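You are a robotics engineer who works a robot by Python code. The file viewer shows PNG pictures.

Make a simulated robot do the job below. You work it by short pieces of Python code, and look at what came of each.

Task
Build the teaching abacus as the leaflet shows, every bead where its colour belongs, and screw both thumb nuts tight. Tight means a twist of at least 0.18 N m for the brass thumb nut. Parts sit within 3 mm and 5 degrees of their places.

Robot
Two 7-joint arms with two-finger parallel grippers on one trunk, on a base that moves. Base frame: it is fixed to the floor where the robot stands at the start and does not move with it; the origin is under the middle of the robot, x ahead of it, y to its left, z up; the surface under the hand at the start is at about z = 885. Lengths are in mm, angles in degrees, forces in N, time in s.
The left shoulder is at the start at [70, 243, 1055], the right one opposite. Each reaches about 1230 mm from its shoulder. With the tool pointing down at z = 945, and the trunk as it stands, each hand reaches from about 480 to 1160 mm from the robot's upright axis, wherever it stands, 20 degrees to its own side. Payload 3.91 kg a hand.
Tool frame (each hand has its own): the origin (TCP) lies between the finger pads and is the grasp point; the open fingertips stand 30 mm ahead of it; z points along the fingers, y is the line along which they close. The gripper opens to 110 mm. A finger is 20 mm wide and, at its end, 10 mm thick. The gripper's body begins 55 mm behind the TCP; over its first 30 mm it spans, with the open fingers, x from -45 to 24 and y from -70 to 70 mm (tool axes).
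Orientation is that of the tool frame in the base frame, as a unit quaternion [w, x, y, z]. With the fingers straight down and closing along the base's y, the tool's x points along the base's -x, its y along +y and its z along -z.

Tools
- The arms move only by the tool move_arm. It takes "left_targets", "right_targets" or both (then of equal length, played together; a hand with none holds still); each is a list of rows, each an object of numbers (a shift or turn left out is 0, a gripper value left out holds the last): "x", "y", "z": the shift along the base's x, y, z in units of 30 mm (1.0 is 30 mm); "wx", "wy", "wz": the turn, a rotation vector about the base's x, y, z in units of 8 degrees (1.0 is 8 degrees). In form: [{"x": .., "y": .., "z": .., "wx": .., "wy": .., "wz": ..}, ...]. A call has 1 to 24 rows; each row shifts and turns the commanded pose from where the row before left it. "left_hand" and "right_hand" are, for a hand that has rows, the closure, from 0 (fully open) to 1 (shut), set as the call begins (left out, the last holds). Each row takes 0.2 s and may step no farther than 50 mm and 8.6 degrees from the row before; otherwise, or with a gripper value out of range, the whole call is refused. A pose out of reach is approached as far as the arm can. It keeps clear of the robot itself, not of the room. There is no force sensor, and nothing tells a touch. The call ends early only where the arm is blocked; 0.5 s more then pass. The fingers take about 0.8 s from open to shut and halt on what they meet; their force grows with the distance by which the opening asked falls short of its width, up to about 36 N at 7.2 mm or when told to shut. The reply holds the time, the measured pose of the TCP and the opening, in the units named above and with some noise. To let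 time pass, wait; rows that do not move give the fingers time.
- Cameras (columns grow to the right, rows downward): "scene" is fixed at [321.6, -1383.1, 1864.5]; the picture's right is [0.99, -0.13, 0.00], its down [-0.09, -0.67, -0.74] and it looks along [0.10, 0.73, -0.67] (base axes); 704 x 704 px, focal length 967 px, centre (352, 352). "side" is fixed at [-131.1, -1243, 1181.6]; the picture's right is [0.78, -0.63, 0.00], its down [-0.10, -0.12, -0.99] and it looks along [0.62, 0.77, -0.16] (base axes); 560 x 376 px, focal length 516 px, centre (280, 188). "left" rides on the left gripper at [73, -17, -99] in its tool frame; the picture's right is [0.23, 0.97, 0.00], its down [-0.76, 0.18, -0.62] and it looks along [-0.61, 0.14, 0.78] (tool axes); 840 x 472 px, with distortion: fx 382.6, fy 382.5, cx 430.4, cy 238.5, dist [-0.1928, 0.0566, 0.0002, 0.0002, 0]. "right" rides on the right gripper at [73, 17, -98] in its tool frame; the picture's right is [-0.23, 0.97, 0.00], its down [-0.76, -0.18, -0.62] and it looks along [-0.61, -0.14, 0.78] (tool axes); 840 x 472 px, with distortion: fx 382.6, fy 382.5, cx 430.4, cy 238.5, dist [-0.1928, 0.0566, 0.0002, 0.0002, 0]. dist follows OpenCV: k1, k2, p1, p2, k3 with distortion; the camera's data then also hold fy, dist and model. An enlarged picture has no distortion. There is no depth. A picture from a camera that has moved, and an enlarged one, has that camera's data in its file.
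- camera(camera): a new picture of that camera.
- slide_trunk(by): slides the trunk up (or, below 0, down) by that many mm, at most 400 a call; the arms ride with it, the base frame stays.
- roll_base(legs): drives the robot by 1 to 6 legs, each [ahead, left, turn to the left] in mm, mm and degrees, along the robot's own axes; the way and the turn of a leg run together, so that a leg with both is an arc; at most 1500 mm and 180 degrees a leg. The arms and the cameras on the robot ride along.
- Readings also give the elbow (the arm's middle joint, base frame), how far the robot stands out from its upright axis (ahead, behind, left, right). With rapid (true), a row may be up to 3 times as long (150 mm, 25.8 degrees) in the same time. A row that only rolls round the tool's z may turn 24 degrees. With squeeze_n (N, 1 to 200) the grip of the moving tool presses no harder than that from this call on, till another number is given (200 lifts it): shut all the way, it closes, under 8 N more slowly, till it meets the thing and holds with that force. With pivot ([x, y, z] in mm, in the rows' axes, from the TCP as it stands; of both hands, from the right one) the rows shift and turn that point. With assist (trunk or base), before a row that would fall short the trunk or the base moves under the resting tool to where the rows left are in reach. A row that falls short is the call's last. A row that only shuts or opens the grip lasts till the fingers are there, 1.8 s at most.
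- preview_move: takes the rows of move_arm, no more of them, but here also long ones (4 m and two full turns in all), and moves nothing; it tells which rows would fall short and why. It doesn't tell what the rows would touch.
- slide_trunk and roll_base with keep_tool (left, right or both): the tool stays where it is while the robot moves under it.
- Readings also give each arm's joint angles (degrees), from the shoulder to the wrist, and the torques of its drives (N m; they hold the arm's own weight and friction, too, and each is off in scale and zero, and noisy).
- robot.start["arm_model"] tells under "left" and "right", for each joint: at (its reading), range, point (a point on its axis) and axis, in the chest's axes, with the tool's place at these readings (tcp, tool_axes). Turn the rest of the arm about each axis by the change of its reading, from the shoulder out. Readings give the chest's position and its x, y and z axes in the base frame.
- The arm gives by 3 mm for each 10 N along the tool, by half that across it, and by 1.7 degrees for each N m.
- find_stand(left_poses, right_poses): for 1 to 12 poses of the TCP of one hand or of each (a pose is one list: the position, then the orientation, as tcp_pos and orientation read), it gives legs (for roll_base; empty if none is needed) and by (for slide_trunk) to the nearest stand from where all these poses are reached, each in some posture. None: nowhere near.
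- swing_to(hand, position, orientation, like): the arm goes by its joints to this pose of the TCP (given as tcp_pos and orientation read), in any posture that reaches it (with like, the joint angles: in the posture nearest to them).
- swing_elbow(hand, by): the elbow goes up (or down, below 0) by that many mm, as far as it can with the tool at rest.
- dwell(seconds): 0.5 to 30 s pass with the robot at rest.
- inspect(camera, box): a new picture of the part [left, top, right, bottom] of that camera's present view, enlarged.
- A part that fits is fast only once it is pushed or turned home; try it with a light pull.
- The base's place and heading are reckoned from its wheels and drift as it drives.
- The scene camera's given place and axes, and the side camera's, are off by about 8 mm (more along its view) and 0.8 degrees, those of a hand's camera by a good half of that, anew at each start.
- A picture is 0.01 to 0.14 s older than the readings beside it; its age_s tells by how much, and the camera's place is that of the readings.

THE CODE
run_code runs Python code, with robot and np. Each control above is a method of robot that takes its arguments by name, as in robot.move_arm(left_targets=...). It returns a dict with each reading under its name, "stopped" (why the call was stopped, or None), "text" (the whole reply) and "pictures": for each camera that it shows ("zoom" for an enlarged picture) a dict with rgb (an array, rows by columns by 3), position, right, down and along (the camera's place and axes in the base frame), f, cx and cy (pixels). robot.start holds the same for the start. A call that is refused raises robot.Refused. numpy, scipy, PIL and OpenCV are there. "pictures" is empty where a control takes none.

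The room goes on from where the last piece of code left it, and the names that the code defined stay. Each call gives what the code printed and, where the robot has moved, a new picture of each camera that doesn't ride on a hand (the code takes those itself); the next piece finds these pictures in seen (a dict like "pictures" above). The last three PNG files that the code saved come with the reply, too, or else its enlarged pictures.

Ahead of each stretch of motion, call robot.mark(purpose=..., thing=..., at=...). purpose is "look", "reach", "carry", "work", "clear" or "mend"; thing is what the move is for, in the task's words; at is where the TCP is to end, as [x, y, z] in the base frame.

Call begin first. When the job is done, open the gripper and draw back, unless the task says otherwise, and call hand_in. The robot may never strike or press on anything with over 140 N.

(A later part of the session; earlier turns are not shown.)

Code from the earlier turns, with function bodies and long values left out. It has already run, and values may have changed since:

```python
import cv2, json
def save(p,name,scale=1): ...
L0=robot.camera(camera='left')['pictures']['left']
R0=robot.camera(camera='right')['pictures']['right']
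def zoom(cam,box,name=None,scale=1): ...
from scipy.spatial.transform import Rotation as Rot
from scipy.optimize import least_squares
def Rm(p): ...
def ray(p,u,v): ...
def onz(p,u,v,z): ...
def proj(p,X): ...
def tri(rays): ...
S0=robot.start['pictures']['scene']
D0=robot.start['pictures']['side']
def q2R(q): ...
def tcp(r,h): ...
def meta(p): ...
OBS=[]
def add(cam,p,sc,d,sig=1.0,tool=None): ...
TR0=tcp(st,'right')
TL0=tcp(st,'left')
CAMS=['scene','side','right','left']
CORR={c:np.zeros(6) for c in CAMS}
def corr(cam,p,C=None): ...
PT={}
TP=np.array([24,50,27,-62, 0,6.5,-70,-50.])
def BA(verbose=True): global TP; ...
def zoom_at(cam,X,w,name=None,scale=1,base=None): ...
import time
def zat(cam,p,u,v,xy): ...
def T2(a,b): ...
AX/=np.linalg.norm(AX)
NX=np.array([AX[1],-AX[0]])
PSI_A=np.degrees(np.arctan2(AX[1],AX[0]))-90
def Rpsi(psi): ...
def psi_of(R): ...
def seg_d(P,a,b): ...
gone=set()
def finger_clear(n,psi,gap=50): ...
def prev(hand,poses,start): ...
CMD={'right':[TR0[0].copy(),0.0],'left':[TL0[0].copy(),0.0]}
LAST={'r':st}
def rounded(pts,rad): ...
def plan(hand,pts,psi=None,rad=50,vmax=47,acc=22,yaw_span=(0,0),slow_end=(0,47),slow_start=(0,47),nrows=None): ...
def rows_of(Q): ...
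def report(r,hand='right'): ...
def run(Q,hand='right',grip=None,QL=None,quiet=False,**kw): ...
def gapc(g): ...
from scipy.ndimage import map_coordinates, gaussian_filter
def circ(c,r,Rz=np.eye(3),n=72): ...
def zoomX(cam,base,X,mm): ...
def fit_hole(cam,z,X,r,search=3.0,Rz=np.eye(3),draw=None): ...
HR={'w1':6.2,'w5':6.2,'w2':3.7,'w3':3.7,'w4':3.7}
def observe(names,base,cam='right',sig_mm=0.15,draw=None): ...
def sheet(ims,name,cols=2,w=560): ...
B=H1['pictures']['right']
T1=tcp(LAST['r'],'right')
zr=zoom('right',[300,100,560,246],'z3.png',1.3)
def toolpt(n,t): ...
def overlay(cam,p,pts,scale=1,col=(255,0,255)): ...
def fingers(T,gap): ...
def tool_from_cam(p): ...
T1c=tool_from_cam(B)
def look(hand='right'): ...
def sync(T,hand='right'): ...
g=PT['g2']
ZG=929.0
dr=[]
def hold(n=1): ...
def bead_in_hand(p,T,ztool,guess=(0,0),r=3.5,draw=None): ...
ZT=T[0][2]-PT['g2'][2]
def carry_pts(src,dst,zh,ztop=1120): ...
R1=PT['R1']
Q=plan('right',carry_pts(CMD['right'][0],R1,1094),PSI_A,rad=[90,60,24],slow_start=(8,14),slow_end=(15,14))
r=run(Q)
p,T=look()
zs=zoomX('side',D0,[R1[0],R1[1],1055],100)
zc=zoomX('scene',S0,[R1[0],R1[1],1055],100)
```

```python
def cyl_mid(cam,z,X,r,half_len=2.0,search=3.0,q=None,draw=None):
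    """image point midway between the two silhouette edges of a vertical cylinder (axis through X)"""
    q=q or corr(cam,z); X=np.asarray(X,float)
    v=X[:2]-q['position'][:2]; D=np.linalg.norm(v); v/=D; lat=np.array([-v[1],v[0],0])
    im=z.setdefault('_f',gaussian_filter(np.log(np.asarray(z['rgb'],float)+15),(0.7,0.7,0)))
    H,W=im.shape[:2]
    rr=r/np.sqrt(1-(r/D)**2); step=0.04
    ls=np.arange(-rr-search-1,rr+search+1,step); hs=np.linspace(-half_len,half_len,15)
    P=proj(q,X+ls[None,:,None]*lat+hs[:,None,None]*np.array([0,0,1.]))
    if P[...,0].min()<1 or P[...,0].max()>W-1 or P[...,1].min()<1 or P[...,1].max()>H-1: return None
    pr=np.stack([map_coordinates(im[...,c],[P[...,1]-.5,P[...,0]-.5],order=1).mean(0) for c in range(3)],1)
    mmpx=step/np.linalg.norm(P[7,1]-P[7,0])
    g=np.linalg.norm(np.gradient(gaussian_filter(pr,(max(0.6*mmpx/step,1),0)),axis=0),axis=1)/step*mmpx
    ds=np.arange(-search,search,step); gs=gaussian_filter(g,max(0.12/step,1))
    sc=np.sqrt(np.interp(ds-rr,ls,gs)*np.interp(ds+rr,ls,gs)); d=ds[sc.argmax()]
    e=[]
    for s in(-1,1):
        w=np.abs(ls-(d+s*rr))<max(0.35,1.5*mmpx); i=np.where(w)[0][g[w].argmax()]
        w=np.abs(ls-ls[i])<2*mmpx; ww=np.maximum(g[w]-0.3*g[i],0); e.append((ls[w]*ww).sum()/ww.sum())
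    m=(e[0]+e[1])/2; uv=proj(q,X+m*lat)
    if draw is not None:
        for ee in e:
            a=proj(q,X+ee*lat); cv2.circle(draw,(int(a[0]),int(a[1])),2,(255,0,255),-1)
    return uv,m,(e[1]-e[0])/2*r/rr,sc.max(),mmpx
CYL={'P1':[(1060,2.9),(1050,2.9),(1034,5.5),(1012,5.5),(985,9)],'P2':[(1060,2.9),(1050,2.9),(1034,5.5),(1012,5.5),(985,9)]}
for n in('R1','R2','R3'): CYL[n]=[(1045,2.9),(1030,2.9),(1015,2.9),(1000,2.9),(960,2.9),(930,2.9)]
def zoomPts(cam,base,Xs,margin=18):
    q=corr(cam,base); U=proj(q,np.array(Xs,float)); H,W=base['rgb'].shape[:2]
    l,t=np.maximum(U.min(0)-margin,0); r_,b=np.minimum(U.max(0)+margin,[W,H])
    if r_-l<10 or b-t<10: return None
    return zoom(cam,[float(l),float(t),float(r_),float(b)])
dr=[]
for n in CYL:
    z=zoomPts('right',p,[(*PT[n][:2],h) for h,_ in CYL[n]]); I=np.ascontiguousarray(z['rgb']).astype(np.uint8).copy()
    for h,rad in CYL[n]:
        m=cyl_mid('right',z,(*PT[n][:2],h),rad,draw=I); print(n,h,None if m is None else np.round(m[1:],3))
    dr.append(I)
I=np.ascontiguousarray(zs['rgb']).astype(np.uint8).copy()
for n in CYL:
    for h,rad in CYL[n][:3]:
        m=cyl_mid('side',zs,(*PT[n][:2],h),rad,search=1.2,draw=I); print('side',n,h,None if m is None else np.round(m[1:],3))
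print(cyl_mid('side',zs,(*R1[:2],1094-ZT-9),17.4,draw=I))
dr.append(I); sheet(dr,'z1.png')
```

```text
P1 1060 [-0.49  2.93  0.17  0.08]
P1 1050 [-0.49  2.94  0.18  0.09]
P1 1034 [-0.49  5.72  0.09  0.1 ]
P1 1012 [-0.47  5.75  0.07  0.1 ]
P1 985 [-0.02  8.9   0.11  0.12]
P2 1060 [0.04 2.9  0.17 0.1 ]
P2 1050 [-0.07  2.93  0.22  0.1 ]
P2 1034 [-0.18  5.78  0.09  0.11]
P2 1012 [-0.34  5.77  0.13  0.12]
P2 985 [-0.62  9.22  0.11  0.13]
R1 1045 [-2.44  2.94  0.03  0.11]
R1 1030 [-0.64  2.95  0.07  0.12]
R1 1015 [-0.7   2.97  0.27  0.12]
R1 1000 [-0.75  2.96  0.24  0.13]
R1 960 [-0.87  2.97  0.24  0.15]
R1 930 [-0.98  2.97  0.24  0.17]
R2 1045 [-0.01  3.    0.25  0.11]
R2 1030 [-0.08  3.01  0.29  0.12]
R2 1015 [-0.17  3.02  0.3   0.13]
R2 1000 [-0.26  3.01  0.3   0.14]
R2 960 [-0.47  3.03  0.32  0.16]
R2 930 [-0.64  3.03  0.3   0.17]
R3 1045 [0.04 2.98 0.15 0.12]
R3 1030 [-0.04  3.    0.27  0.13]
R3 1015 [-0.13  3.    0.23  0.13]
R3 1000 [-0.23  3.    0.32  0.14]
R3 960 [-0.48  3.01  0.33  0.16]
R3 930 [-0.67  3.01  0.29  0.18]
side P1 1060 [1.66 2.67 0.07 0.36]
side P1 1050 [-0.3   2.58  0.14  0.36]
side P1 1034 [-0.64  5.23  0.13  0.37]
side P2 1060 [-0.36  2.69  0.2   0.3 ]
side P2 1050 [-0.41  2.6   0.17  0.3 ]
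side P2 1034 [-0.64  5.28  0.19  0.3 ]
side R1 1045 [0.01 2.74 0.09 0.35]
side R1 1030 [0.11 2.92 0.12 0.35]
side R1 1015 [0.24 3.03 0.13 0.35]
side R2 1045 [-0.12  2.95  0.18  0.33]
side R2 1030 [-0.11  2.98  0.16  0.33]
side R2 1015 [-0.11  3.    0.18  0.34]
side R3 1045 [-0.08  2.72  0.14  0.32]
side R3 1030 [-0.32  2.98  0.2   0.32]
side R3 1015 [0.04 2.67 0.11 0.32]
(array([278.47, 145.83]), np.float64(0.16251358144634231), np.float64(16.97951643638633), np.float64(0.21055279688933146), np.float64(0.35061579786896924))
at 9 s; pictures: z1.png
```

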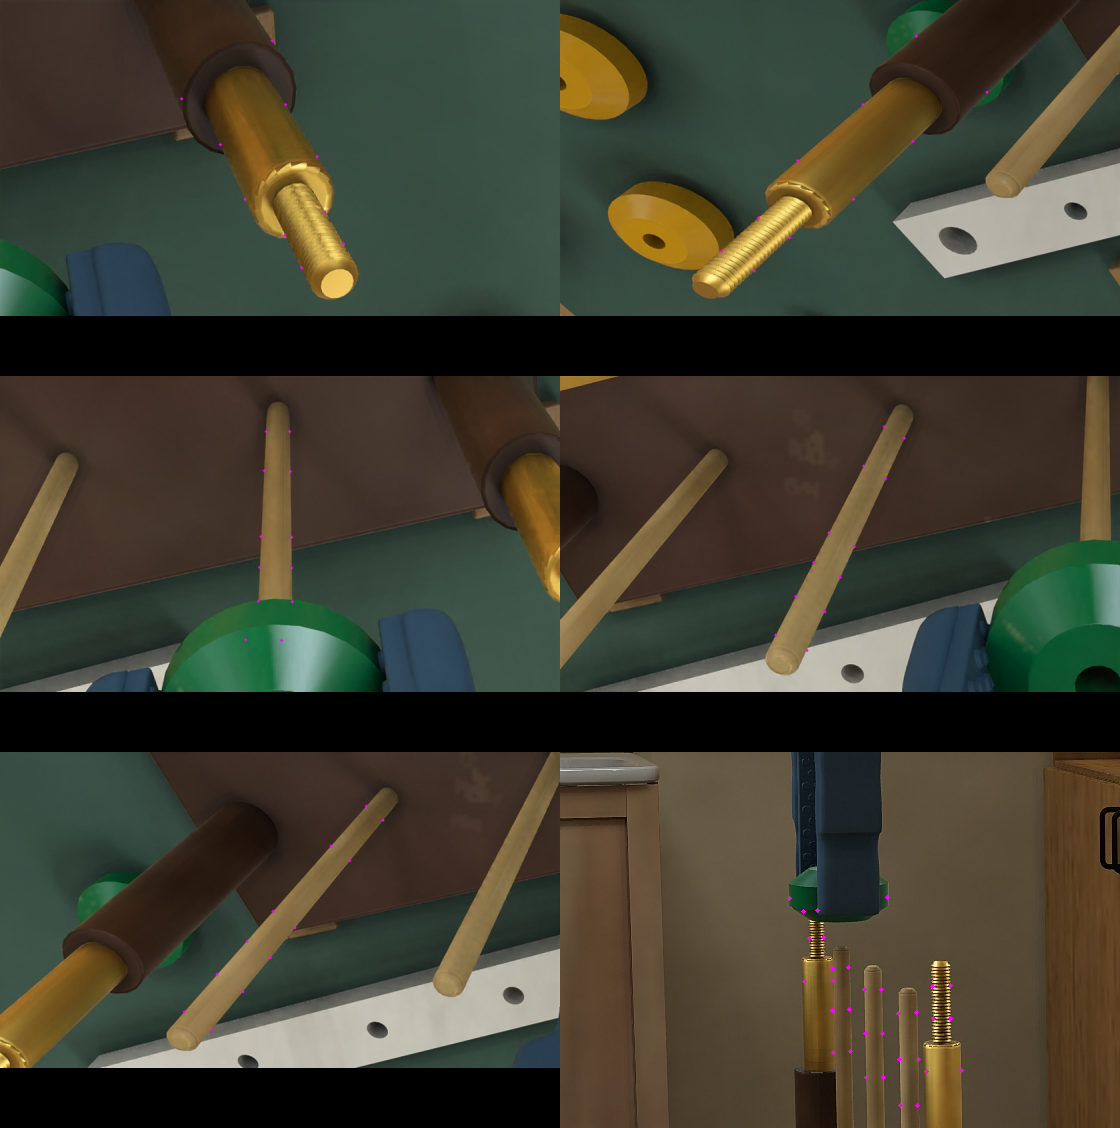

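```python
SHOTS={}   # key: nominal camera position -> dict(T nominal, extra readings, d correction)
def skey(cam,p): return (cam,)+tuple(np.round(p['position'],1))
def shot(cam,p,T=None,extra=()):
    k=skey(cam,p)
    if k not in SHOTS: SHOTS[k]={'T':T or tool_from_cam(p),'extra':[],'d':np.zeros(6)}
    SHOTS[k]['extra']+=list(extra); return k
def applyT(T,d): return T[0]+d[:3],Rot.from_rotvec(np.radians(d[3:])).as_matrix()@T[1]
def applyC(q,T,d):
    dR=Rot.from_rotvec(np.radians(d[3:])).as_matrix(); q=dict(q)
    q['position']=T[0]+d[:3]+dR@(q['position']-T[0]); q['right'],q['down'],q['along']=Rm(q)@dR.T; return q
kR0=shot('right',R0,TR0); kL0=shot('left',L0,TL0); k1=shot('right',B,extra=[T1])
for o in OBS:
    if o[0]=='right': shot('right',o[1])
k2=[k for k in SHOTS if k not in(kR0,kL0,k1)][0]
SHOTS[k2]['extra'].append((np.array([682.1,-432.1,928.9]),Rpsi(-21.15)))
TK=lambda T: kR0 if T is TR0 else kL0 if T is TL0 else k1
OB2=[dict(cam=o[0],p=o[1],uv=np.array(o[2:4],float),n=o[4],sig=o[5],shot=(TK(o[6]) if o[6] is not None else skey(o[0],o[1]) if o[0] in('left','right') else None),kind='tool' if o[6] is not None else 'pt') for o in OBS]
for X,uv in (((10,-26.7,30),(246,331)),((10,26.7,30),(769,218)),((-10,-26.7,30),(306,481))):
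    OB2.append(dict(cam='right',p=meta(zr),uv=np.array(uv)/1.3,n=X,sig=3,shot=k1,kind='tool'))
for n in('P1','P2'): CYL[n]=[(1061,2.93),(1034,5.72),(1012,5.72),(970,9.2)]
for n in('R1','R2','R3'): CYL[n]=[(1045,3),(1025,3),(1005,3),(965,3),(930,3)]
def meta(p): return {k:v for k,v in p.items() if k not in('rgb','_f')}
def obs_lines(p,k,names=None,skip=lambda n,h:False,cam='right',dr=None,search=3.0):
    out=[]
    for n in names or CYL:
        L=[(h,rad) for h,rad in CYL[n] if not skip(n,h)]
        if not L: continue
        z=zoomPts(cam,p,[(*PT[n][:2],h) for h,_ in L],margin=20 if cam=='right' else 12)
        if z is None: continue
        I=np.ascontiguousarray(z['rgb']).astype(np.uint8).copy() if dr is not None else None
        for h,rad in L:
            m=cyl_mid(cam,z,(*PT[n][:2],h),rad,draw=I,search=search)
            if m is None or abs(m[2]-rad)>0.2 or m[3]<0.06: continue
            out.append(dict(cam=cam,p=meta(z),uv=m[0],n=n,h=h,sig=(0.08 if cam=='right' else 0.15)/m[4],shot=k,kind='line'))
        if dr is not None: dr.append(I)
    return out
def obs_holes(p,k,names,cam='right',dr=None,search=3.0):
    out=[]
    for n in names:
        z=zoomX(cam,p,PT[n],40)
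        if z is None: continue
        c,rr,e,sc=fit_hole(cam,z,PT[n],HR.get(n,3.5),draw=dr,search=search)
        q=corr(cam,z); d=(PT[n]-q['position'])@q['along']
        if sc>0.3 and e<0.6 and abs(rr-HR.get(n,3.5))<0.3: out.append(dict(cam=cam,p=meta(z),uv=c,n=n,sig=max(0.12*z['f']/d,0.7),shot=k,kind='pt'))
        else: print('no hole',n,round(rr,2),round(e,2),round(sc,2))
    return out
for n in('d1','d2','d3','d4','d5'): HR[n]=3.7
def residuals(obs,C,t,P,D):
    cache={}; out=[]
    for o in obs:
        key=id(o['p'])
        ck=(o['cam'],o['shot'] if o['cam'] in('left','right') else None)
        if ck not in cache:
            q=corr(o['cam'],o['p'],C)
            if ck[1]: q=applyC(q,SHOTS[ck[1]]['T'],D[ck[1]])
            cache[ck]=(q['position'],Rm(q))
        pos,R=cache[ck]
        if 'xy' not in o:
            oo,d=ray(o['p'],*o['uv']); c=np.linalg.solve(Rm(o['p']).T,d); o['xy']=c/c[2]; o['sn']=o['sig']/o['p']['f']
        if o['kind'] in('line','toolline'):
            if o['kind']=='line': X=np.array([P[o['n']][0],P[o['n']][1],o['h']])
            else:
                T=applyT(SHOTS[o['shot']]['T'],D[o['shot']]); X=T[0]+T[1]@(P[o['n']]+[0,0,o['h']])
            a=R@(X-pos); l=np.cross(a,R[:,2]); out+=[l@o['xy']/np.hypot(l[0],l[1])/o['sn'],0]
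        else:
            if o['kind']=='pt': X=P[o['n']]
            else:
                if ('T',o['shot']) not in cache: cache[('T',o['shot'])]=applyT(SHOTS[o['shot']]['T'],D[o['shot']])
                T=cache[('T',o['shot'])]; X=T[0]+T[1]@(toolpt(o['n'],t) if o['kind']=='tool' else P[o['n']])
            a=R@(X-pos); out+=[(a[0]/a[2]-o['xy'][0])/o['sn'],(a[1]/a[2]-o['xy'][1])/o['sn']]
    return np.array(out)
SP,SA=0.8,0.15
def shot_prior(k,d):
    s=SHOTS[k]; out=list(d[:3]/SP)+list(d[3:]/SA); T=applyT(s['T'],d)
    for E in s['extra']:
        out+=list((T[0]-E[0])/SP)+list(np.degrees(Rot.from_matrix(T[1]@E[1].T).as_rotvec())/SA)
    return out
def BA2(verbose=True):
    global TP
    names=sorted({o['n'] for o in OB2 if o['kind'] in('pt','line')}); ks=[k for k in SHOTS if any(o['shot']==k for o in OB2)]
    x0=np.concatenate([CORR[c] for c in CAMS]+[TP]+[PT[n] for n in names]+[SHOTS[k]['d'] for k in ks])
    def un(x):
        return {c:x[6*i:6*i+6] for i,c in enumerate(CAMS)},x[24:32],{n:x[32+3*i:35+3*i] for i,n in enumerate(names)},{k:x[32+3*len(names)+6*i:][:6] for i,k in enumerate(ks)}
    def res(x):
        C,t,P,D=un(x); pr=[]
        for c in CAMS:
            s=(5,12,0.6) if c in('scene','side') else (3,8,0.35)
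            pr+=list(C[c][:2]/s[0])+[C[c][2]/s[1]]+list(C[c][3:]/s[2])
        pr.append(t[4]/0.1)
        for ch in('gbry','w','d','n','R','P'):
            z=np.array([P[n][2] for n in names if n[0] in ch]); pr+=list((z-z.mean())/0.1)
        for g in(['P1','R1','R2','R3','P2'],['w1','w2','w3','w4','w5'],['d1','d2','d3','d4','d5']):
            A=np.array([P[n][:2] for n in g]); u=(A[0]-A[4])/2; c=(A[0]+A[4])/2; f=57.75/107.4
            pr+=list((A[1]+A[3]-2*c)/0.05)+list((A[2]-c)/0.05)+[((A[1]-c)[0]*u[1]-(A[1]-c)[1]*u[0])/107/0.05]
        for a,b,c_ in((('P1','P2'),('w1','w5'),('d1','d5')),(('R1','R3'),('w2','w4'),('d2','d4'))):
            L=[np.linalg.norm(P[m[0]][:2]-P[m[1]][:2]) for m in(a,b,c_)]; pr+=[(L[0]-L[1])/0.05,(L[0]-L[2])/0.05]
        for k in ks: pr+=shot_prior(k,D[k])
        return np.concatenate([residuals(OB2,C,t,P,D),pr])
    s=least_squares(res,x0,loss='soft_l1',f_scale=1.5,max_nfev=25,x_scale='jac')
    C,t,P,D=un(s.x); CORR.update({c:v.copy() for c,v in C.items()}); TP=t.copy(); PT.update({n:v.copy() for n,v in P.items()})
    for k in ks: SHOTS[k]['d']=D[k].copy()
    sd=np.sqrt(np.diag(np.linalg.pinv(s.jac.T@s.jac))); Cs,ts,Ps,Ds=un(sd)
    r=s.fun[:2*len(OB2)].reshape(-1,2); print('rms',np.sqrt((r**2).mean()))
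    if verbose:
        for c in CAMS: print(c,CORR[c],Cs[c])
        print('TP',TP)
        for n in names: print(n,PT[n],Ps[n])
        for k in ks: print(k[0],SHOTS[k]['T'][0],SHOTS[k]['d'])
    for o,e in zip(OB2,r):
        if np.abs(e).max()>2.5: print('big',o['cam'],o['n'],o.get('h'),e)
k3=shot('right',p,extra=[tcp(r,'right')])
ol=obs_lines(p,k3,skip=lambda n,h:n=='R1' and h>1020); dr=[]
oh=obs_holes(p,k3,['y2','r3','y4','w5','w4','w3','w2','b3','r1','n1','g1','b1','d1','d2','d3'],dr=dr); sheet(dr,'z1.png',4,280)
print(len(ol),len(oh)); OB2+=ol+oh
t0=time.time(); BA2(); print(time.time()-t0)
```

```text
no hole w5 6.54 0.1 0.6
no hole n1 3.41 0.82 0.6
21 13
rms 0.31550505492092984
scene [-4.67  1.39 -0.61  0.2   0.35  0.23] [1.84 1.33 2.31 0.05 0.08 0.07]
side [ 0.93 -3.95 -0.99  0.22 -0.14 -0.04] [1.7  0.79 2.04 0.03 0.08 0.06]
right [  0.54   2.56 -11.16  -0.12  -0.55   0.14] [0.21 0.34 0.52 0.1  0.09 0.08]
left [  0.07  -3.95 -10.57  -0.01   0.04  -0.08] [0.32 0.4  0.57 0.15 0.16 0.14]
TP [ 23.23  45.88  25.2  -63.83   0.02   5.56 -71.49 -48.47]
P1 [ 458.34 -262.7  1064.92] [0.51 0.48 0.65]
P2 [ 380.48 -463.67 1064.91] [0.53 0.52 0.65]
R1 [ 440.3  -309.23 1050.21] [0.49 0.46 0.64]
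R2 [ 419.41 -363.18 1050.2 ] [0.49 0.46 0.63]
R3 [ 398.52 -417.13 1050.19] [0.51 0.48 0.63]
b1 [ 801.61 -117.58  912.93] [0.74 0.73 0.61]
b2 [ 606.05 -319.87  912.93] [0.55 0.6  0.61]
b3 [ 561.27 -392.84  912.92] [0.44 0.42 0.6 ]
b4 [ 238.26 -701.24  912.93] [0.9  0.94 0.61]
d1 [ 742.25 -161.82  906.93] [0.64 0.63 0.63]
d2 [ 720.9  -206.93  906.93] [0.58 0.56 0.63]
d3 [ 696.16 -259.23  906.92] [0.52 0.5  0.63]
d4 [ 671.42 -311.53  906.92] [0.48 0.46 0.63]
d5 [ 650.07 -356.64  906.93] [0.47 0.43 0.63]
g1 [741.33 -93.32 912.94] [0.7  0.72 0.61]
g2 [ 682.54 -432.02  912.92] [0.47 0.43 0.6 ]
g3 [ 562.51 -571.5   912.96] [0.54 0.57 0.6 ]
g4 [ 380.35 -533.69  912.94] [0.65 0.71 0.61]
n1 [ 666.2  -130.97  907.31] [0.76 1.03 0.88]
n2 [ 465.69 -112.78  907.32] [0.83 1.31 0.88]
r1 [ 620.27 -239.16  912.93] [0.51 0.49 0.61]
r2 [ 754.54 -248.61  912.93] [0.63 0.61 0.61]
r3 [ 324.57 -739.13  912.93] [0.78 0.84 0.6 ]
w1 [ 494.62 -393.38  906.94] [0.46 0.45 0.62]
w2 [ 478.97 -440.77  906.94] [0.46 0.45 0.62]
w3 [ 460.82 -495.7   906.94] [0.49 0.47 0.62]
w4 [ 442.69 -550.64  906.94] [0.53 0.53 0.62]
w5 [ 427.03 -598.03  906.95] [0.58 0.58 0.62]
y1 [ 247.79 -640.86  912.93] [0.86 0.91 0.61]
y2 [ 314.15 -639.8   912.92] [0.71 0.74 0.6 ]
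y3 [ 364.78 -682.07  912.93] [0.73 0.79 0.61]
y4 [ 474.09 -743.42  912.95] [0.69 0.76 0.6 ]
right [ 481.3 -521.6 1201.3] [-0.37 -0.34 -0.21  0.07 -0.05 -0.01]
left [ 774.1 -155.8 1186.6] [0.18 0.22 0.33 0.01 0.02 0.06]
right [ 678.89 -433.07  976.01] [ 1.19  1.44  0.23  0.08 -0.14 -0.02]
right [ 681.82 -432.31  927.44] [-0.25  0.08  1.16  0.06 -0.08 -0.01]
right [ 439.8  -308.92 1095.34] [ 0.07  0.66  0.28  0.04 -0.19 -0.03]
big right P2 970 [3.72 0.  ]
15.506818056106567
at 9 s; pictures: z1.png
```

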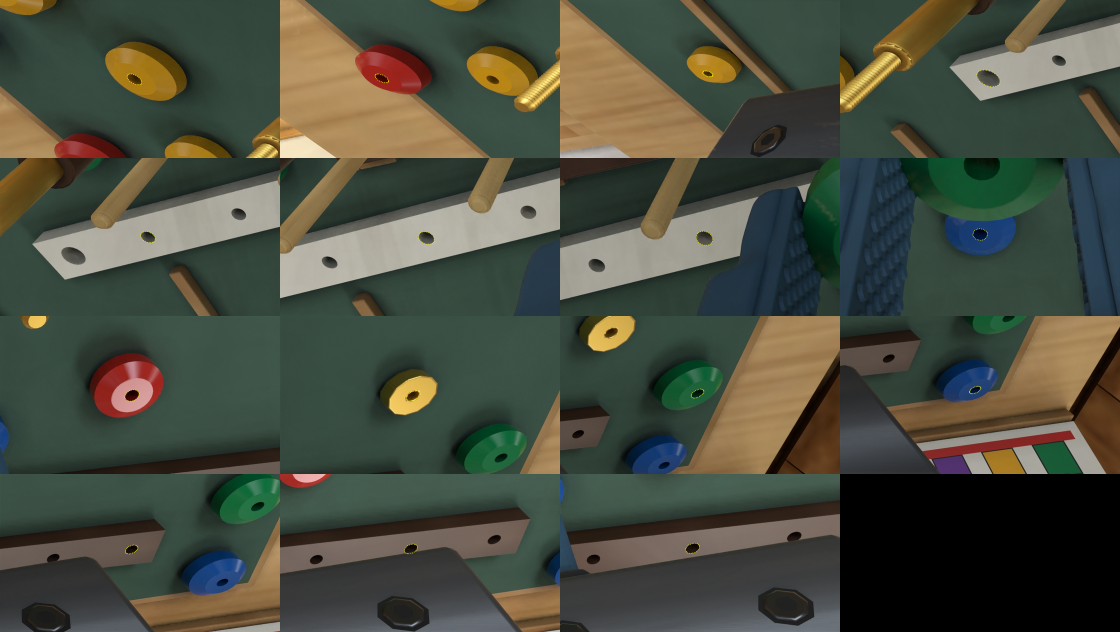

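```python
HR['w1']=HR['w5']=6.5
OB2[:]=[o for o in OB2 if not(o['kind']=='line' and o['h']==970)]
for n in('P1','P2'): CYL[n]=CYL[n][:3]
MAT=894.9; ZROD=1052.3; ZSTUD=1067.0; ZBT=912.93
def solve_shot(k,obs,P0=None,prior=None):
    P0=P0 or {}; ns=list(P0)
    x0=np.concatenate([SHOTS[k]['d']]+[P0[n] for n in ns])
    def res(x):
        P=dict(PT); P.update({n:x[6+3*i:9+3*i] for i,n in enumerate(ns)})
        return np.concatenate([residuals(obs,CORR,TP,P,{k:x[:6]}),shot_prior(k,x[:6]),prior(P) if prior else []])
    s=least_squares(res,x0,loss='cauchy',f_scale=2.0)
    SHOTS[k]['d']=s.x[:6].copy(); r=s.fun[:2*len(obs)].reshape(-1,2)
    bad=[(o['cam'],o['n'],o.get('h'),np.round(e,1).tolist()) for o,e in zip(obs,r) if np.abs(e).max()>2.5]
    return applyT(SHOTS[k]['T'],s.x[:6]),{n:s.x[6+3*i:9+3*i] for i,n in enumerate(ns)},bad
def side_band(Xc,rad=17.4,hl=2.0,draw=None):
    z=zoomX('side',D0,Xc,100); q=corr('side',z)
    I=np.ascontiguousarray(z['rgb']).astype(np.uint8).copy()
    m=cyl_mid('side',z,Xc,rad,half_len=hl,search=2.0,draw=I)
    if draw is not None: draw.append(I)
    return z,m
def hover_solve(rod,r,zt,holes=(),filled=None,scene_hole=False,tag='h',hole_r=3.5,band=(17.4,9.0),zsig=0.7):
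    p,T=look(); k=shot('right',p,extra=[tcp(r,'right')]); dr=[]
    filled=filled or {}
    obs=obs_lines(p,k,skip=lambda n,h:(n==rod and h>1020) or h<filled.get(n,0))+obs_holes(p,k,holes)
    T1_,_,bad=solve_shot(k,obs)
    X=T[0]+T[1]@np.array([0,0,zt]); z=zoomX('right',p,X,40)
    c,rr,e,sc=fit_hole('right',z,X,hole_r,search=4,Rz=T[1],draw=dr)
    o,d=ray(corr('right',z),*c); o=T[1].T@(o-T[0]); d=T[1].T@d; b0=o+d*(zt-o[2])/d[2]
    obs.append(dict(cam='right',p=meta(z),uv=c,n='held',sig=1.0,shot=k,kind='held'))
    Xw=T1_[0]+T1_[1]@b0; hand_only=PT[rod][:2]-Xw[:2]
    zs_,m=side_band(Xw-[0,0,band[1]],band[0],draw=dr)
    if m is not None and abs(m[2]-band[0])<0.6: obs.append(dict(cam='side',p=meta(zs_),uv=m[0],n='held',h=band[1],sig=0.25/m[4],shot=k,kind='toolline'))
    if scene_hole:
        zc_=zoomX('scene',S0,Xw,60); c2,rr2,e2,sc2=fit_hole('scene',zc_,Xw,hole_r,draw=dr)
        print('scene hole',round(rr2,2),round(e2,2),round(sc2,2))
        if sc2>0.3 and e2<0.6: obs.append(dict(cam='scene',p=meta(zc_),uv=c2,n='held',sig=1.0,shot=k,kind='held'))
    T2_,P,bad=solve_shot(k,obs,{'held':b0},lambda P:[(P['held'][2]-zt)/zsig])
    b=P['held']; Xb=T2_[0]+T2_[1]@(b+[0,0,12]); off=PT[rod][:2]-Xb[:2]
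    print(f"{tag}: n={len(obs)} true tcp={T2_[0]} minus cmd={T2_[0]-CMD['right'][0]} psi={psi_of(T2_[1]):.2f} tilt={np.degrees(T2_[1][:2,2])} held={b} r={rr:.3f} e={e:.2f} side={None if m is None else np.round(m[1:3],2)} off={off} handonly={hand_only} bad={bad}")
    return dict(T=T2_,b=b,off=off,dr=dr,p=p,k=k,obs=obs,bad=bad,ok=(sc>0.3 and e<0.8 and len(obs)>=9 and len(bad)<=3))
SHOTS[k3]['extra']=[]
h=hover_solve('R1',r,15.6,holes=['w4','w3','r1','g1','d1','y2']); sheet(h['dr'],'z1.png')
```

```text
h: n=27 true tcp=[ 439.88 -308.28 1095.67] minus cmd=[0.6  0.57 1.67] psi=-21.13 tilt=[-0.36  0.22] held=[-0.56  0.11 15.62] r=3.526 e=0.20 side=[ 0.05 16.91] off=[ 0.03 -0.95] handonly=[-0.04 -0.91] bad=[]
at 9 s; pictures: z1.png
```

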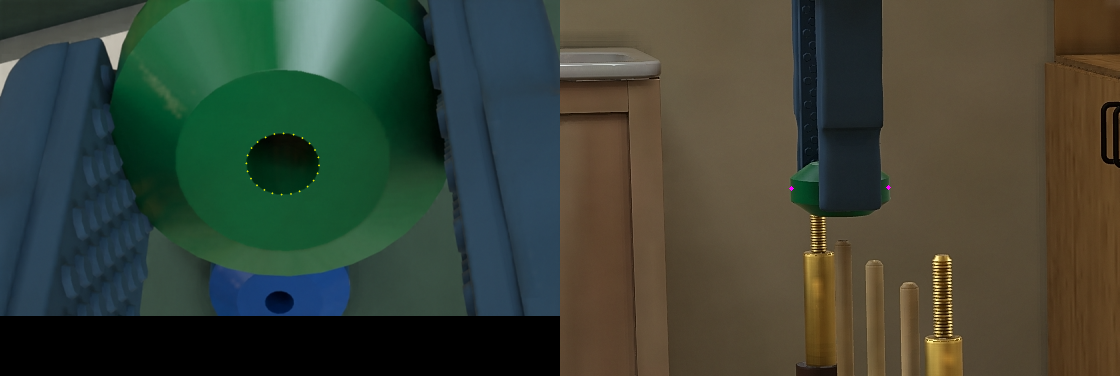

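```python
CMD['right']=[h['T'][0].copy(),PSI_A]
tgt=CMD['right'][0][:2]+h['off']; z0=CMD['right'][0][2]
Q=plan('right',[(*tgt,z0-4),(*tgt,ZROD+33.6-12)],rad=2,vmax=6,acc=4); print(Q[:,:3])
r=run(Q)
h2=hover_solve('R1',r,15.6,holes=['w4','w3','r1','g1','d1','y2']); sheet(h2['dr'],'z1.png'); save(h2['p'],'r.png')
```

```text
[[ 439.88 -308.28 1095.67]
 [ 439.91 -309.07 1092.06]
 [ 439.91 -309.23 1087.25]
 [ 439.91 -309.23 1082.42]
 [ 439.91 -309.23 1077.6 ]
 [ 439.91 -309.23 1073.9 ]]
t=10.8 stop=None tcp=[ 439.6 -307.9 1072.6] err=[-0.31  1.33 -1.3 ] psi=-21.09 tilt=[-0.2   0.15] gap=32.0 elbow=[107.5, -666.3, 1389.2] q=[-0.1, 127.1, 19.8, 140.4, -51.9, 72.8, -107.7] tau=[17.97, 24.46, 14.47, -13.78, 0.26, -0.13, -0.09]
h: n=26 true tcp=[ 439.45 -309.16 1072.28] minus cmd=[-0.47  0.08 -1.62] psi=-21.12 tilt=[-0.29  0.18] held=[-0.72  0.06 15.82] r=3.533 e=0.21 side=[-0.14 17.04] off=[0.3  0.04] handonly=[ 0.36 -0.01] bad=[]
at 11 s; pictures: scene, side, z1.png, r.png
```

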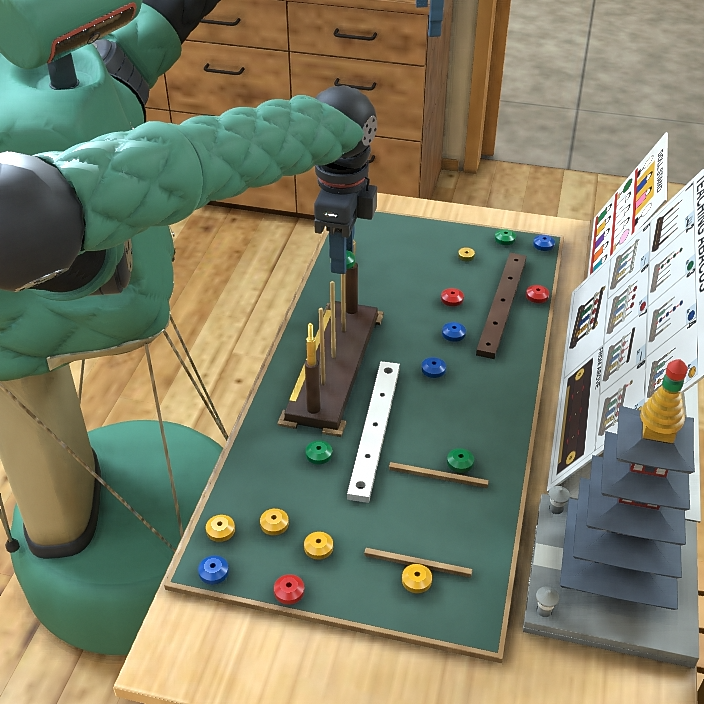

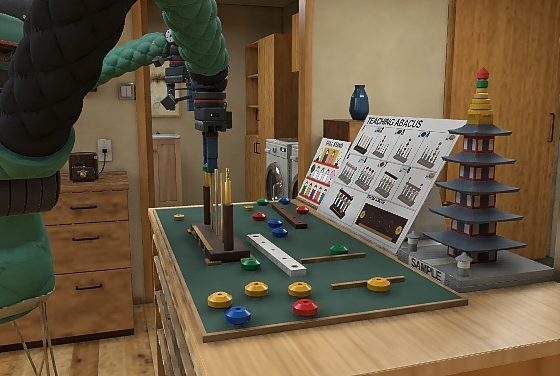

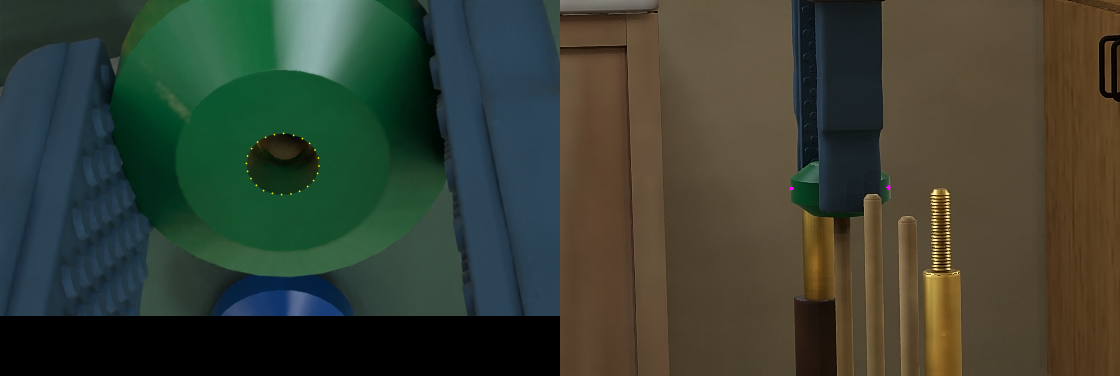

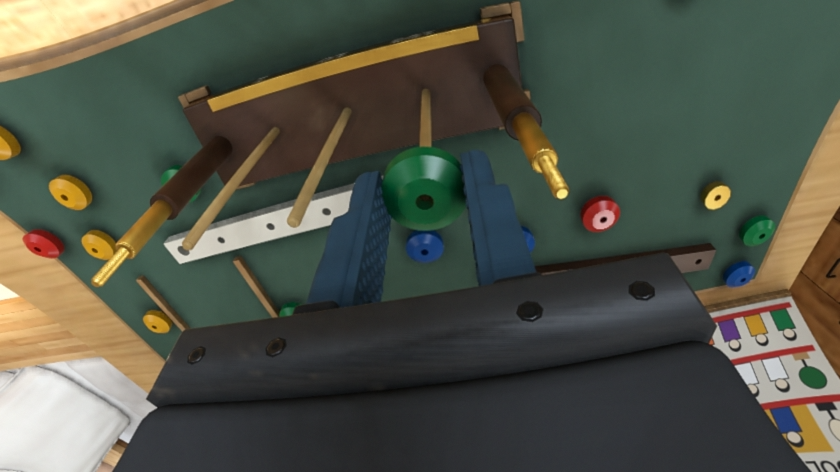

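```python
c=CMD['right']
for n,z,psi in(('R1',1026,-21.15),('R2',1026,-21.15),('R3',1026,-21.15),('R2',1030,-111.15)):
    print(n,prev('right',[((*PT[n][:2],1094),psi),((*PT[n][:2],z),psi)],(c[0],c[1])))
ZREL=1030
r=run(plan('right',[(c[0][0]+0.2,c[0][1],ZREL)],vmax=18,acc=12))
p,T=look(); save(p,'r0.png')
robot.mark(purpose='clear',thing='first green bead',at=[float(c[0][0]),float(c[0][1]),float(ZREL)])
r=run(hold(1),grip=gapc(49))
p,T=look(); save(p,'r.png'); zoomX('side',D0,[420,-363,980],300); save(zoomX('side',D0,[420,-363,980],300),'z1.png',2)
```

```text
R1 every row is in reach
R2 every row is in reach
R3 every row is in reach
R2 every row is in reach
t=12.1 stop=None tcp=[ 439.2 -307.8 1028.4] err=[-0.91  1.43 -1.6 ] psi=-21.09 tilt=[-0.2   0.15] gap=32.0 elbow=[124.9, -664.9, 1389.9] q=[-3.3, 127.4, 17.4, 142.9, -56.7, 67.9, -105.6] tau=[19.44, 23.42, 13.63, -12.55, 0.33, 0.01, -0.14]
t=12.6 stop=None tcp=[ 439.5 -308.1 1027.9] err=[-0.61  1.13 -2.1 ] psi=-21.09 tilt=[-0.2   0.15] gap=49.1 elbow=[124.5, -663.3, 1391.1] q=[-3.4, 127.3, 17.3, 142.8, -56.8, 67.9, -105.7] tau=[19.43, 24.14, 14.64, -12.63, 0.12, 0.11, -0.15]
at 13 s; pictures: scene, side, r0.png, r.png, z1.png
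```

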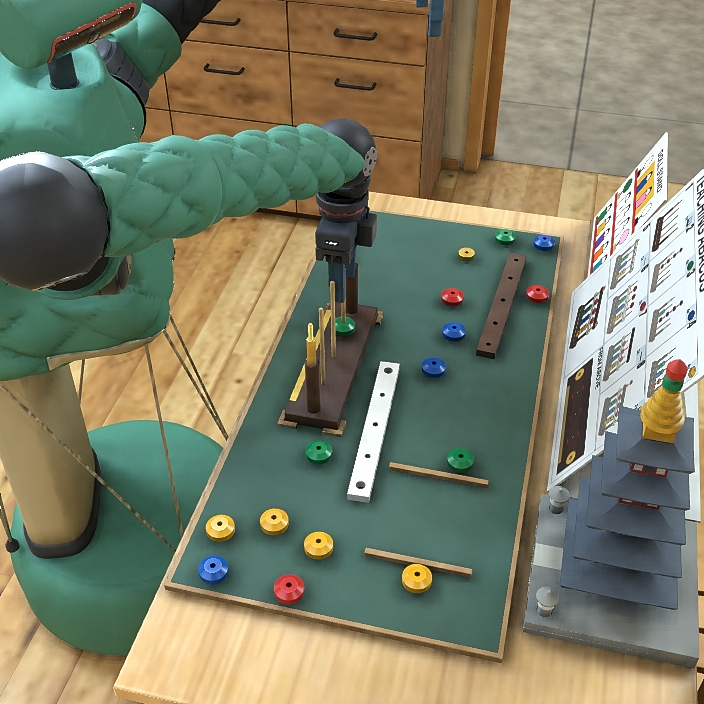

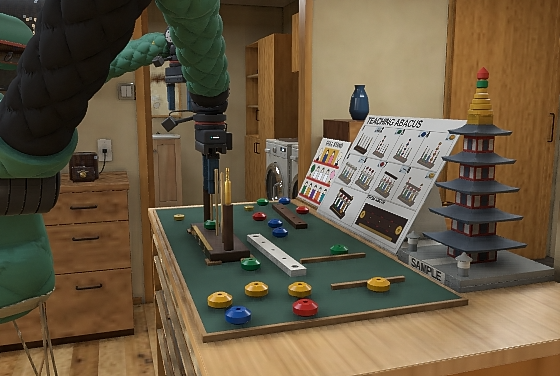

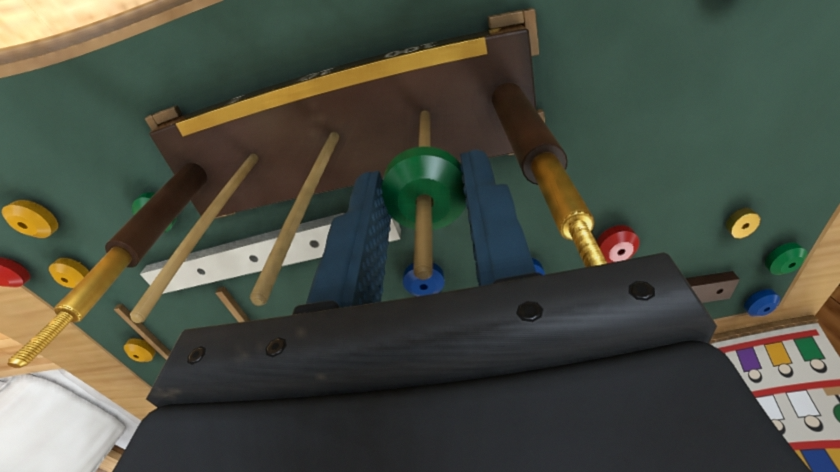

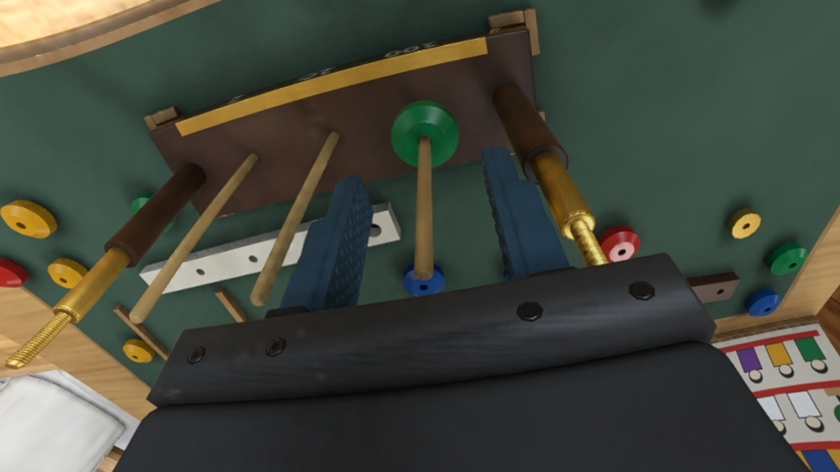

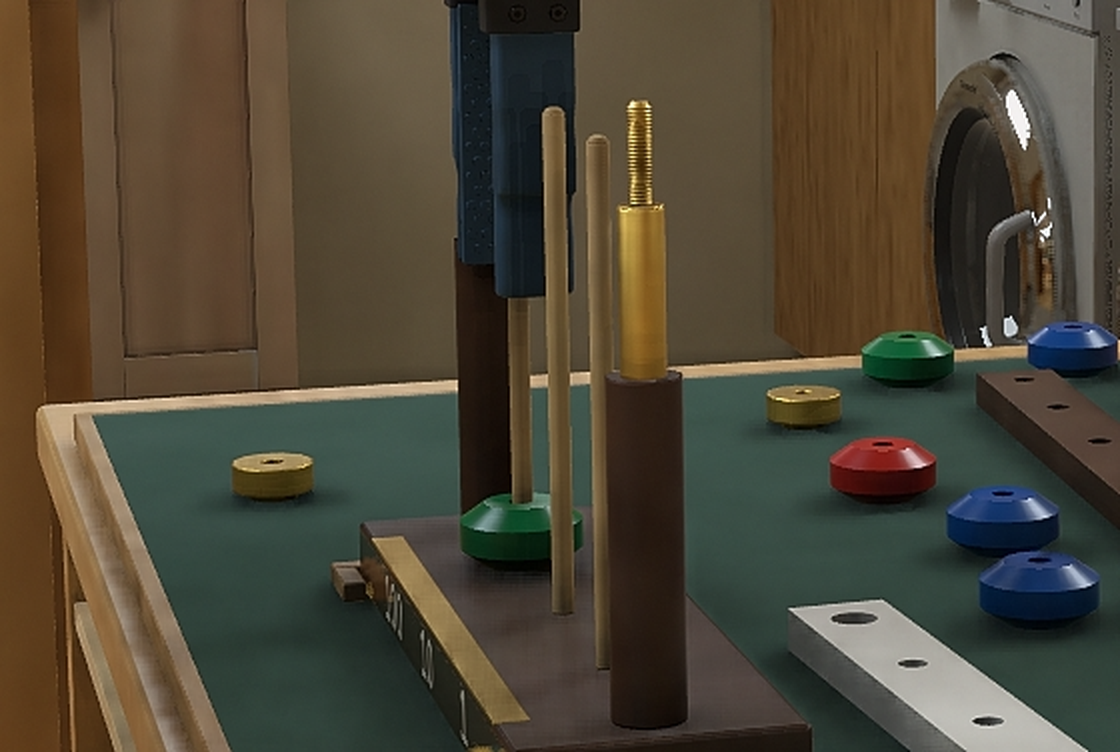

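```python
gone.add('g2'); CMD['right']=[np.array([439.6,-308.9,1028.3]),PSI_A]
FILL={'R1':935}
def obstacles(exclude=()):
    P=[]
    for n in('R1','R2','R3'):
        if n not in exclude: P+=[(*PT[n][:2],z,3) for z in np.arange(915,ZROD-2,3)]
        P+=[(*PT[n][:2],z,17.5) for z in np.arange(915,FILL.get(n,0)-18,6)]
    for n in('P1','P2'):
        if n not in exclude: P+=[(*PT[n][:2],z,9.2 if z<995 else 5.7 if z<1038 else 3) for z in np.arange(915,ZSTUD-1,3)]
    return np.array(P)
def clearance(Q,gap,held=None,exclude=(),lag=True):
    O=obstacles(exclude); t=np.arange(0,len(Q)+2,0.1); Qi=np.stack([np.interp(t,np.arange(len(Q)),Q[:,k]) for k in range(4)],1)
    Ql=Qi.copy()
    for i in range(1,len(t)): Ql[i]=Ql[i-1]+(Qi[i]-Ql[i-1])*0.1/0.8
    g=gap/2; Bx={'body':((-24,-58,-78),(24,58,-55)),'back':((-47,-56,-112),(24,56,-70)),'ring':((-42,-42,-230),(42,42,-110)),'cam':((60,-2,-132),(104,40,-88)),'camarm':((30,0,-135),(70,30,-108))}
    for s in(1,-1):
        for nm,x,w,z0,z1 in(('tip',10,10,5,30),('fin',11,14,-42,5),('blk',12,16.5,-55,-42)):
            ys=sorted([s*g,s*(g+w)]); Bx[nm+str(s)]=((-x,ys[0],z0),(x,ys[1],z1))
    if held is not None: Bx['held']=held
    best=(1e9,None,None)
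    for QQ in(Qi,Ql):
        for i,q in enumerate(QQ[::2]):
            L=(O[:,:3]-q[:3])@Rpsi(q[3])
            for nm,(a,b) in Bx.items():
                d=(np.linalg.norm(np.maximum(np.maximum(np.array(a)-L,L-np.array(b)),0),axis=1)-O[:,3]).min()
                if d<best[0]: best=(round(float(d),1),nm,q.round(0).tolist())
    return best
BEADBOX=((-17.5,-17.5,15),(17.5,17.5,34))
ZG=928.5; N3=np.r_[NX,0]; A3=np.r_[AX,0]
def f3(X): return [float(v) for v in X]
def reach(n,label,Q,grip=None):
    robot.mark(purpose='reach',thing=label,at=f3(Q[-1,:3])); return run(Q,grip=grip)
def grasp(n,zt_nom=None,force=14,minw=30,maxw=36):
    p,T=look(); r0=LAST['r']
    r=run(hold(1),grip=1.0,squeeze_n=force,quiet=True)
    p2,T2=look(); zs=[r0['right_tcp_pos'][2],T[0][2],r['right_tcp_pos'][2],T2[0][2]]
    zt=np.mean(zs)-PT[n][2]; gp=r['right_finger_gap']
    print('grasp',n,'gap',gp,'z',np.round(zs,1),'zt',round(zt,2),'xy err',np.mean([r0['right_tcp_pos'],T[0],r['right_tcp_pos'],T2[0]],0)[:2]-CMD['right'][0][:2])
    if not minw<gp<maxw: save(p2,'r.png'); raise RuntimeError('odd grip')
    return zt,p2,T2
g=PT['g1']; c=CMD['right'][0]
Q=plan('right',[c+N3*70+[0,0,10],(g[0]-25,g[1]-25,1030),(g[0],g[1],985),(g[0],g[1],ZG)],PSI_A,rad=[35,80,30],slow_end=(14,14))
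print(len(Q),clearance(Q,49))
r=reach('g1','second green bead',Q)
zt,p,T=grasp('g1'); save(p,'r.png'); print(bead_in_hand(p,T,zt))
```

```text
14 (5.6, 'fin1', [451.0, -313.0, 1030.0, -21.0])
t=16.5 stop=None tcp=[739.4 -92.3 928.7] err=[-1.93  1.02  0.2 ] psi=-21.09 tilt=[-0.02 -0.11] gap=49.1 elbow=[493.4, -516.3, 1254.2] q=[-62.5, 146.2, 62.7, 107.0, -71.3, 73.4, -93.8] tau=[62.11, 5.07, 21.7, -8.15, 0.03, -0.14, -0.12]
grasp g1 gap 32.2 z [928.7 928.3 928.5 928.6] zt 15.59 xy err [-1.85  0.48]
(array([-2.85,  0.19, 15.59]), np.float64(3.484190853817067), 0.2241100695608861, 0.5959164850932548)
at 18 s; pictures: scene, side, r.png
```

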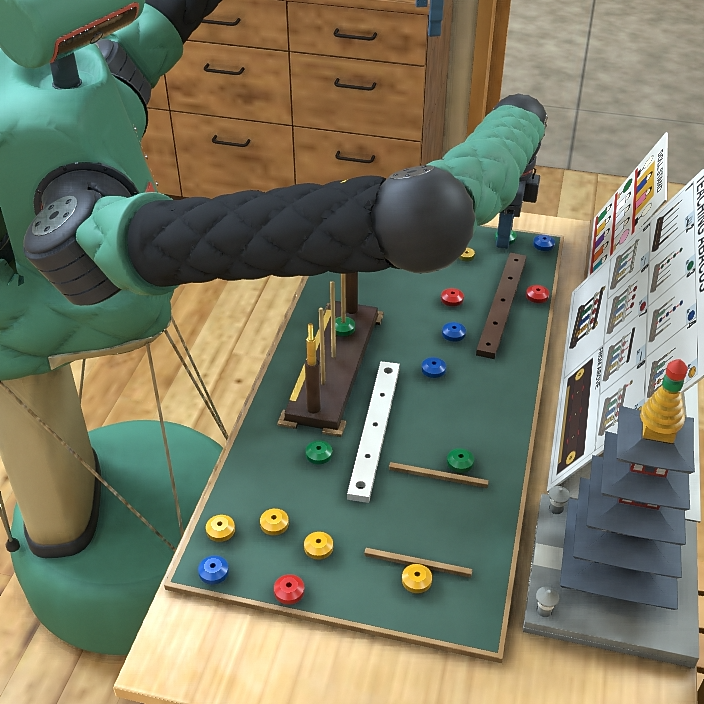

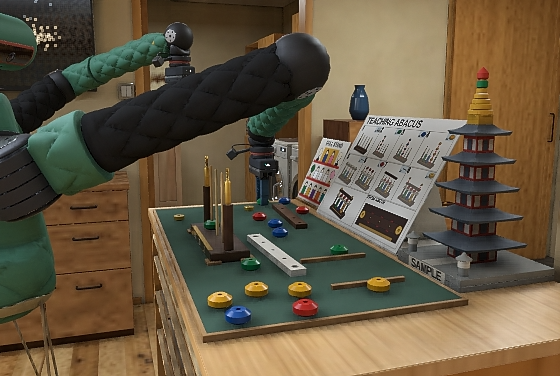

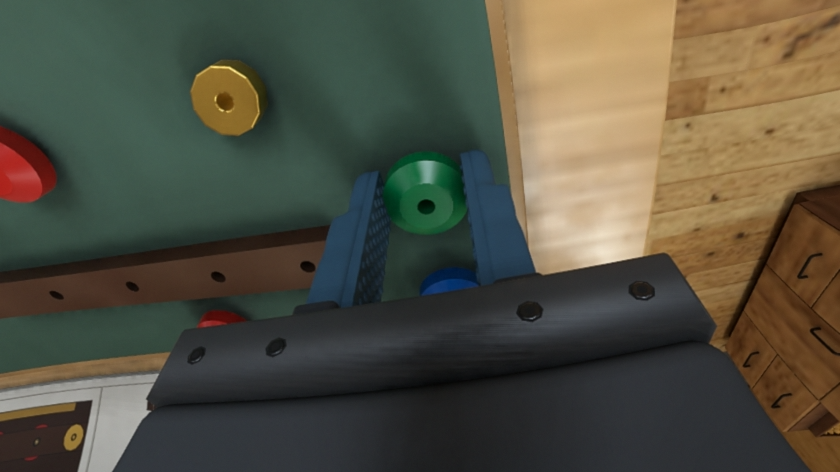

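```python
def to_hover(rod,label,b,zt,psi,mid=None,bias=(0,0),clear=7,ztip=None,hgt=18):
    ztip=ztip or ZROD
    dst=PT[rod][:2]-(Rpsi(psi)@np.array([b[0],b[1],0]))[:2]+np.array(bias); zh=ztip+clear+zt+hgt
    src=CMD['right'][0]
    if mid is None:
        d=np.linalg.norm(dst-src[:2]); u=(dst-src[:2])/d
        pts=[(*src[:2],1040),(*(dst-u*min(d*0.55,110)),1121),(*dst,1117),(*dst,zh)]; rad=[90,60,20]
    else: pts=mid[0]+[(*dst,1117),(*dst,zh)]; rad=mid[1]+[20]
    Q=plan('right',pts,psi,rad=rad,slow_start=(8,14),slow_end=(15,12),yaw_span=(mid[2] if mid and len(mid)>2 else 30,45))
    cl=clearance(Q,33,BEADBOX); print('rows',len(Q)-1,'clearance',cl)
    if cl[0]<4: raise RuntimeError('too close')
    robot.mark(purpose='carry',thing=label,at=f3([dst[0],dst[1],ZREL]))
    return run(Q)
def thread(h,label,zrel=None,open_to=49):
    zrel=zrel or ZREL
    c=CMD['right'][0]; tgt=c[:2]+h['off']
    Q=plan('right',[(*tgt,c[2]-3.5),(*tgt,zrel)],rad=2,vmax=20,acc=8,slow_start=(15,5.5))
    r=run(Q,quiet=True); p,T=look(); save(p,'r0.png')
    print('in: rows',len(Q)-1,'reading minus cmd',(np.array(r['right_tcp_pos'])+T[0])/2-CMD['right'][0],'gap',r['right_finger_gap'])
    return r,p,T
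def release(label,gap=49):
    robot.mark(purpose='clear',thing=label,at=f3(CMD['right'][0]))
    return run(hold(1),grip=gapc(gap),quiet=True)
b=bead_in_hand(p,T,zt)[0]; gone.add('g1')
r=to_hover('R1','second green bead',b,zt,PSI_A,bias=(0.3,-0.5))
h=hover_solve('R1',r,zt,holes=['w4','w3','r1','d1','y2'],filled={'R1':950}); sheet(h['dr'],'z1.png')
```

```text
rows 14 clearance (5.9, 'held', [438.0, -309.0, 1093.0, -21.0])
t=22.4 stop=None tcp=[ 437.9 -308.7 1093.3] err=[0.02 0.19 0.41] psi=-20.98 tilt=[-0.04 -0.23] gap=32.1 elbow=[201.4, -745.4, 1205.9] q=[-37.1, 108.1, 68.0, 139.4, -58.6, 97.1, -92.6] tau=[24.98, 22.38, 16.08, -12.04, 0.19, -0.07, -0.1]
h: n=25 true tcp=[ 437.67 -309.24 1093.06] minus cmd=[-0.21 -0.35  0.18] psi=-21.03 tilt=[-0.1  -0.06] held=[-2.78  0.21 15.48] r=3.484 e=0.22 side=[ 0.11 16.9 ] off=[0.01 0.84] handonly=[-0.07  0.87] bad=[]
at 22 s; pictures: scene, side, z1.png
```

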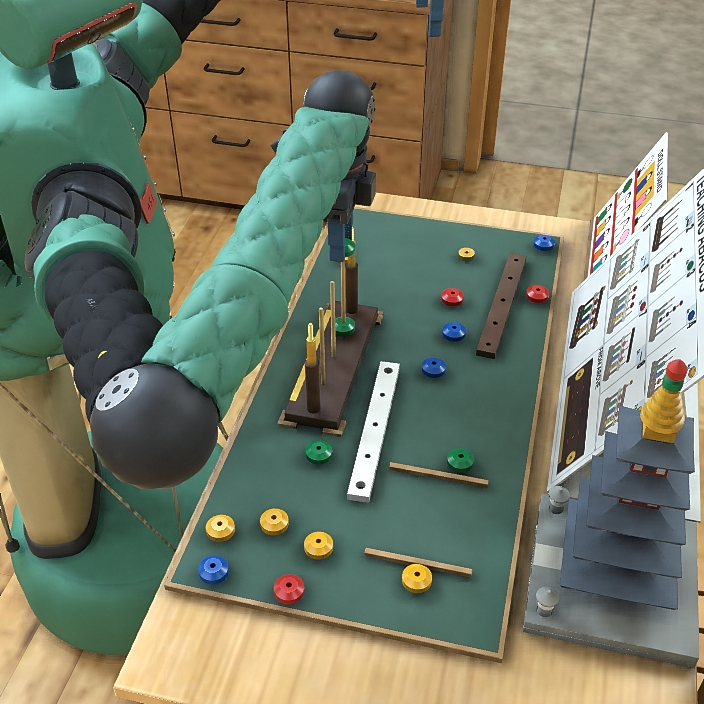

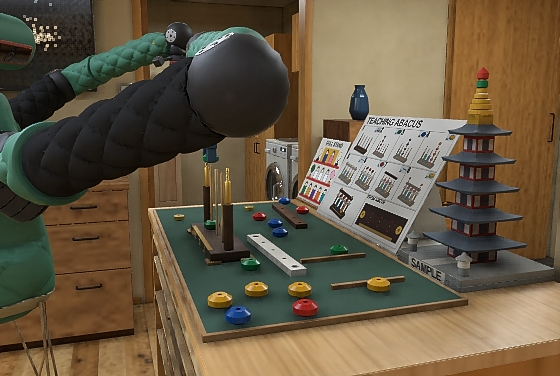

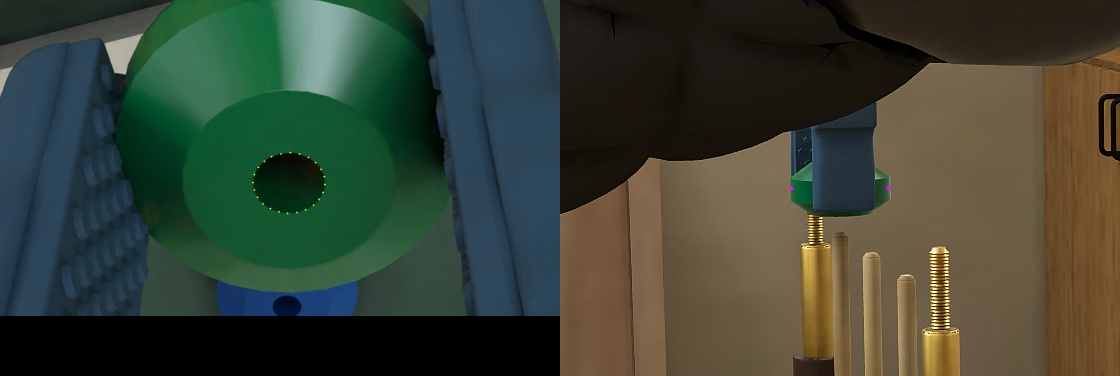

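```python
def threaded_ok(p,T,h):
    # the bead must not have slid in the pads: compare its outline with the hover picture
    a=np.asarray(h['p']['rgb'],float)[150:232,390:462]; b_=np.asarray(p['rgb'],float)[140:242,380:472]
    m=np.zeros(a.shape[:2],np.uint8); cv2.circle(m,(36,40),36,1,-1); m[28:,22:50]=0
    sc=cv2.matchTemplate(b_.astype(np.float32),a.astype(np.float32),cv2.TM_SQDIFF,mask=np.dstack([m]*3).astype(np.float32))
    j=np.unravel_index(sc.argmin(),sc.shape); print('bead shift px',j[1]-10,j[0]-10,'rms',round(float(np.sqrt(sc.min()/m.sum()/3)),1))
    return abs(j[1]-10)<=2 and abs(j[0]-10)<=2
r,p,T=thread(h,'second green bead')
if threaded_ok(p,T,h):
    r=release('second green bead'); FILL['R1']+=18
    report(r); p,T=look(); save(p,'r.png')
```

```text
in: rows 7 reading minus cmd [-1.26 -1.3   1.46] gap 32.1
bead shift px 0 0 rms 6.6
t=24.9 stop=None tcp=[ 437.8 -307.7 1030.3] err=[-0.09  0.35  0.3 ] psi=-20.98 tilt=[-0.13 -0.09] gap=49.0 elbow=[206.1, -752.3, 1182.4] q=[-41.1, 106.4, 64.6, 142.9, -65.2, 93.1, -92.0] tau=[25.49, 22.06, 16.5, -9.71, 0.12, -0.06, -0.08]
at 25 s; pictures: scene, side, r0.png, r.png
```

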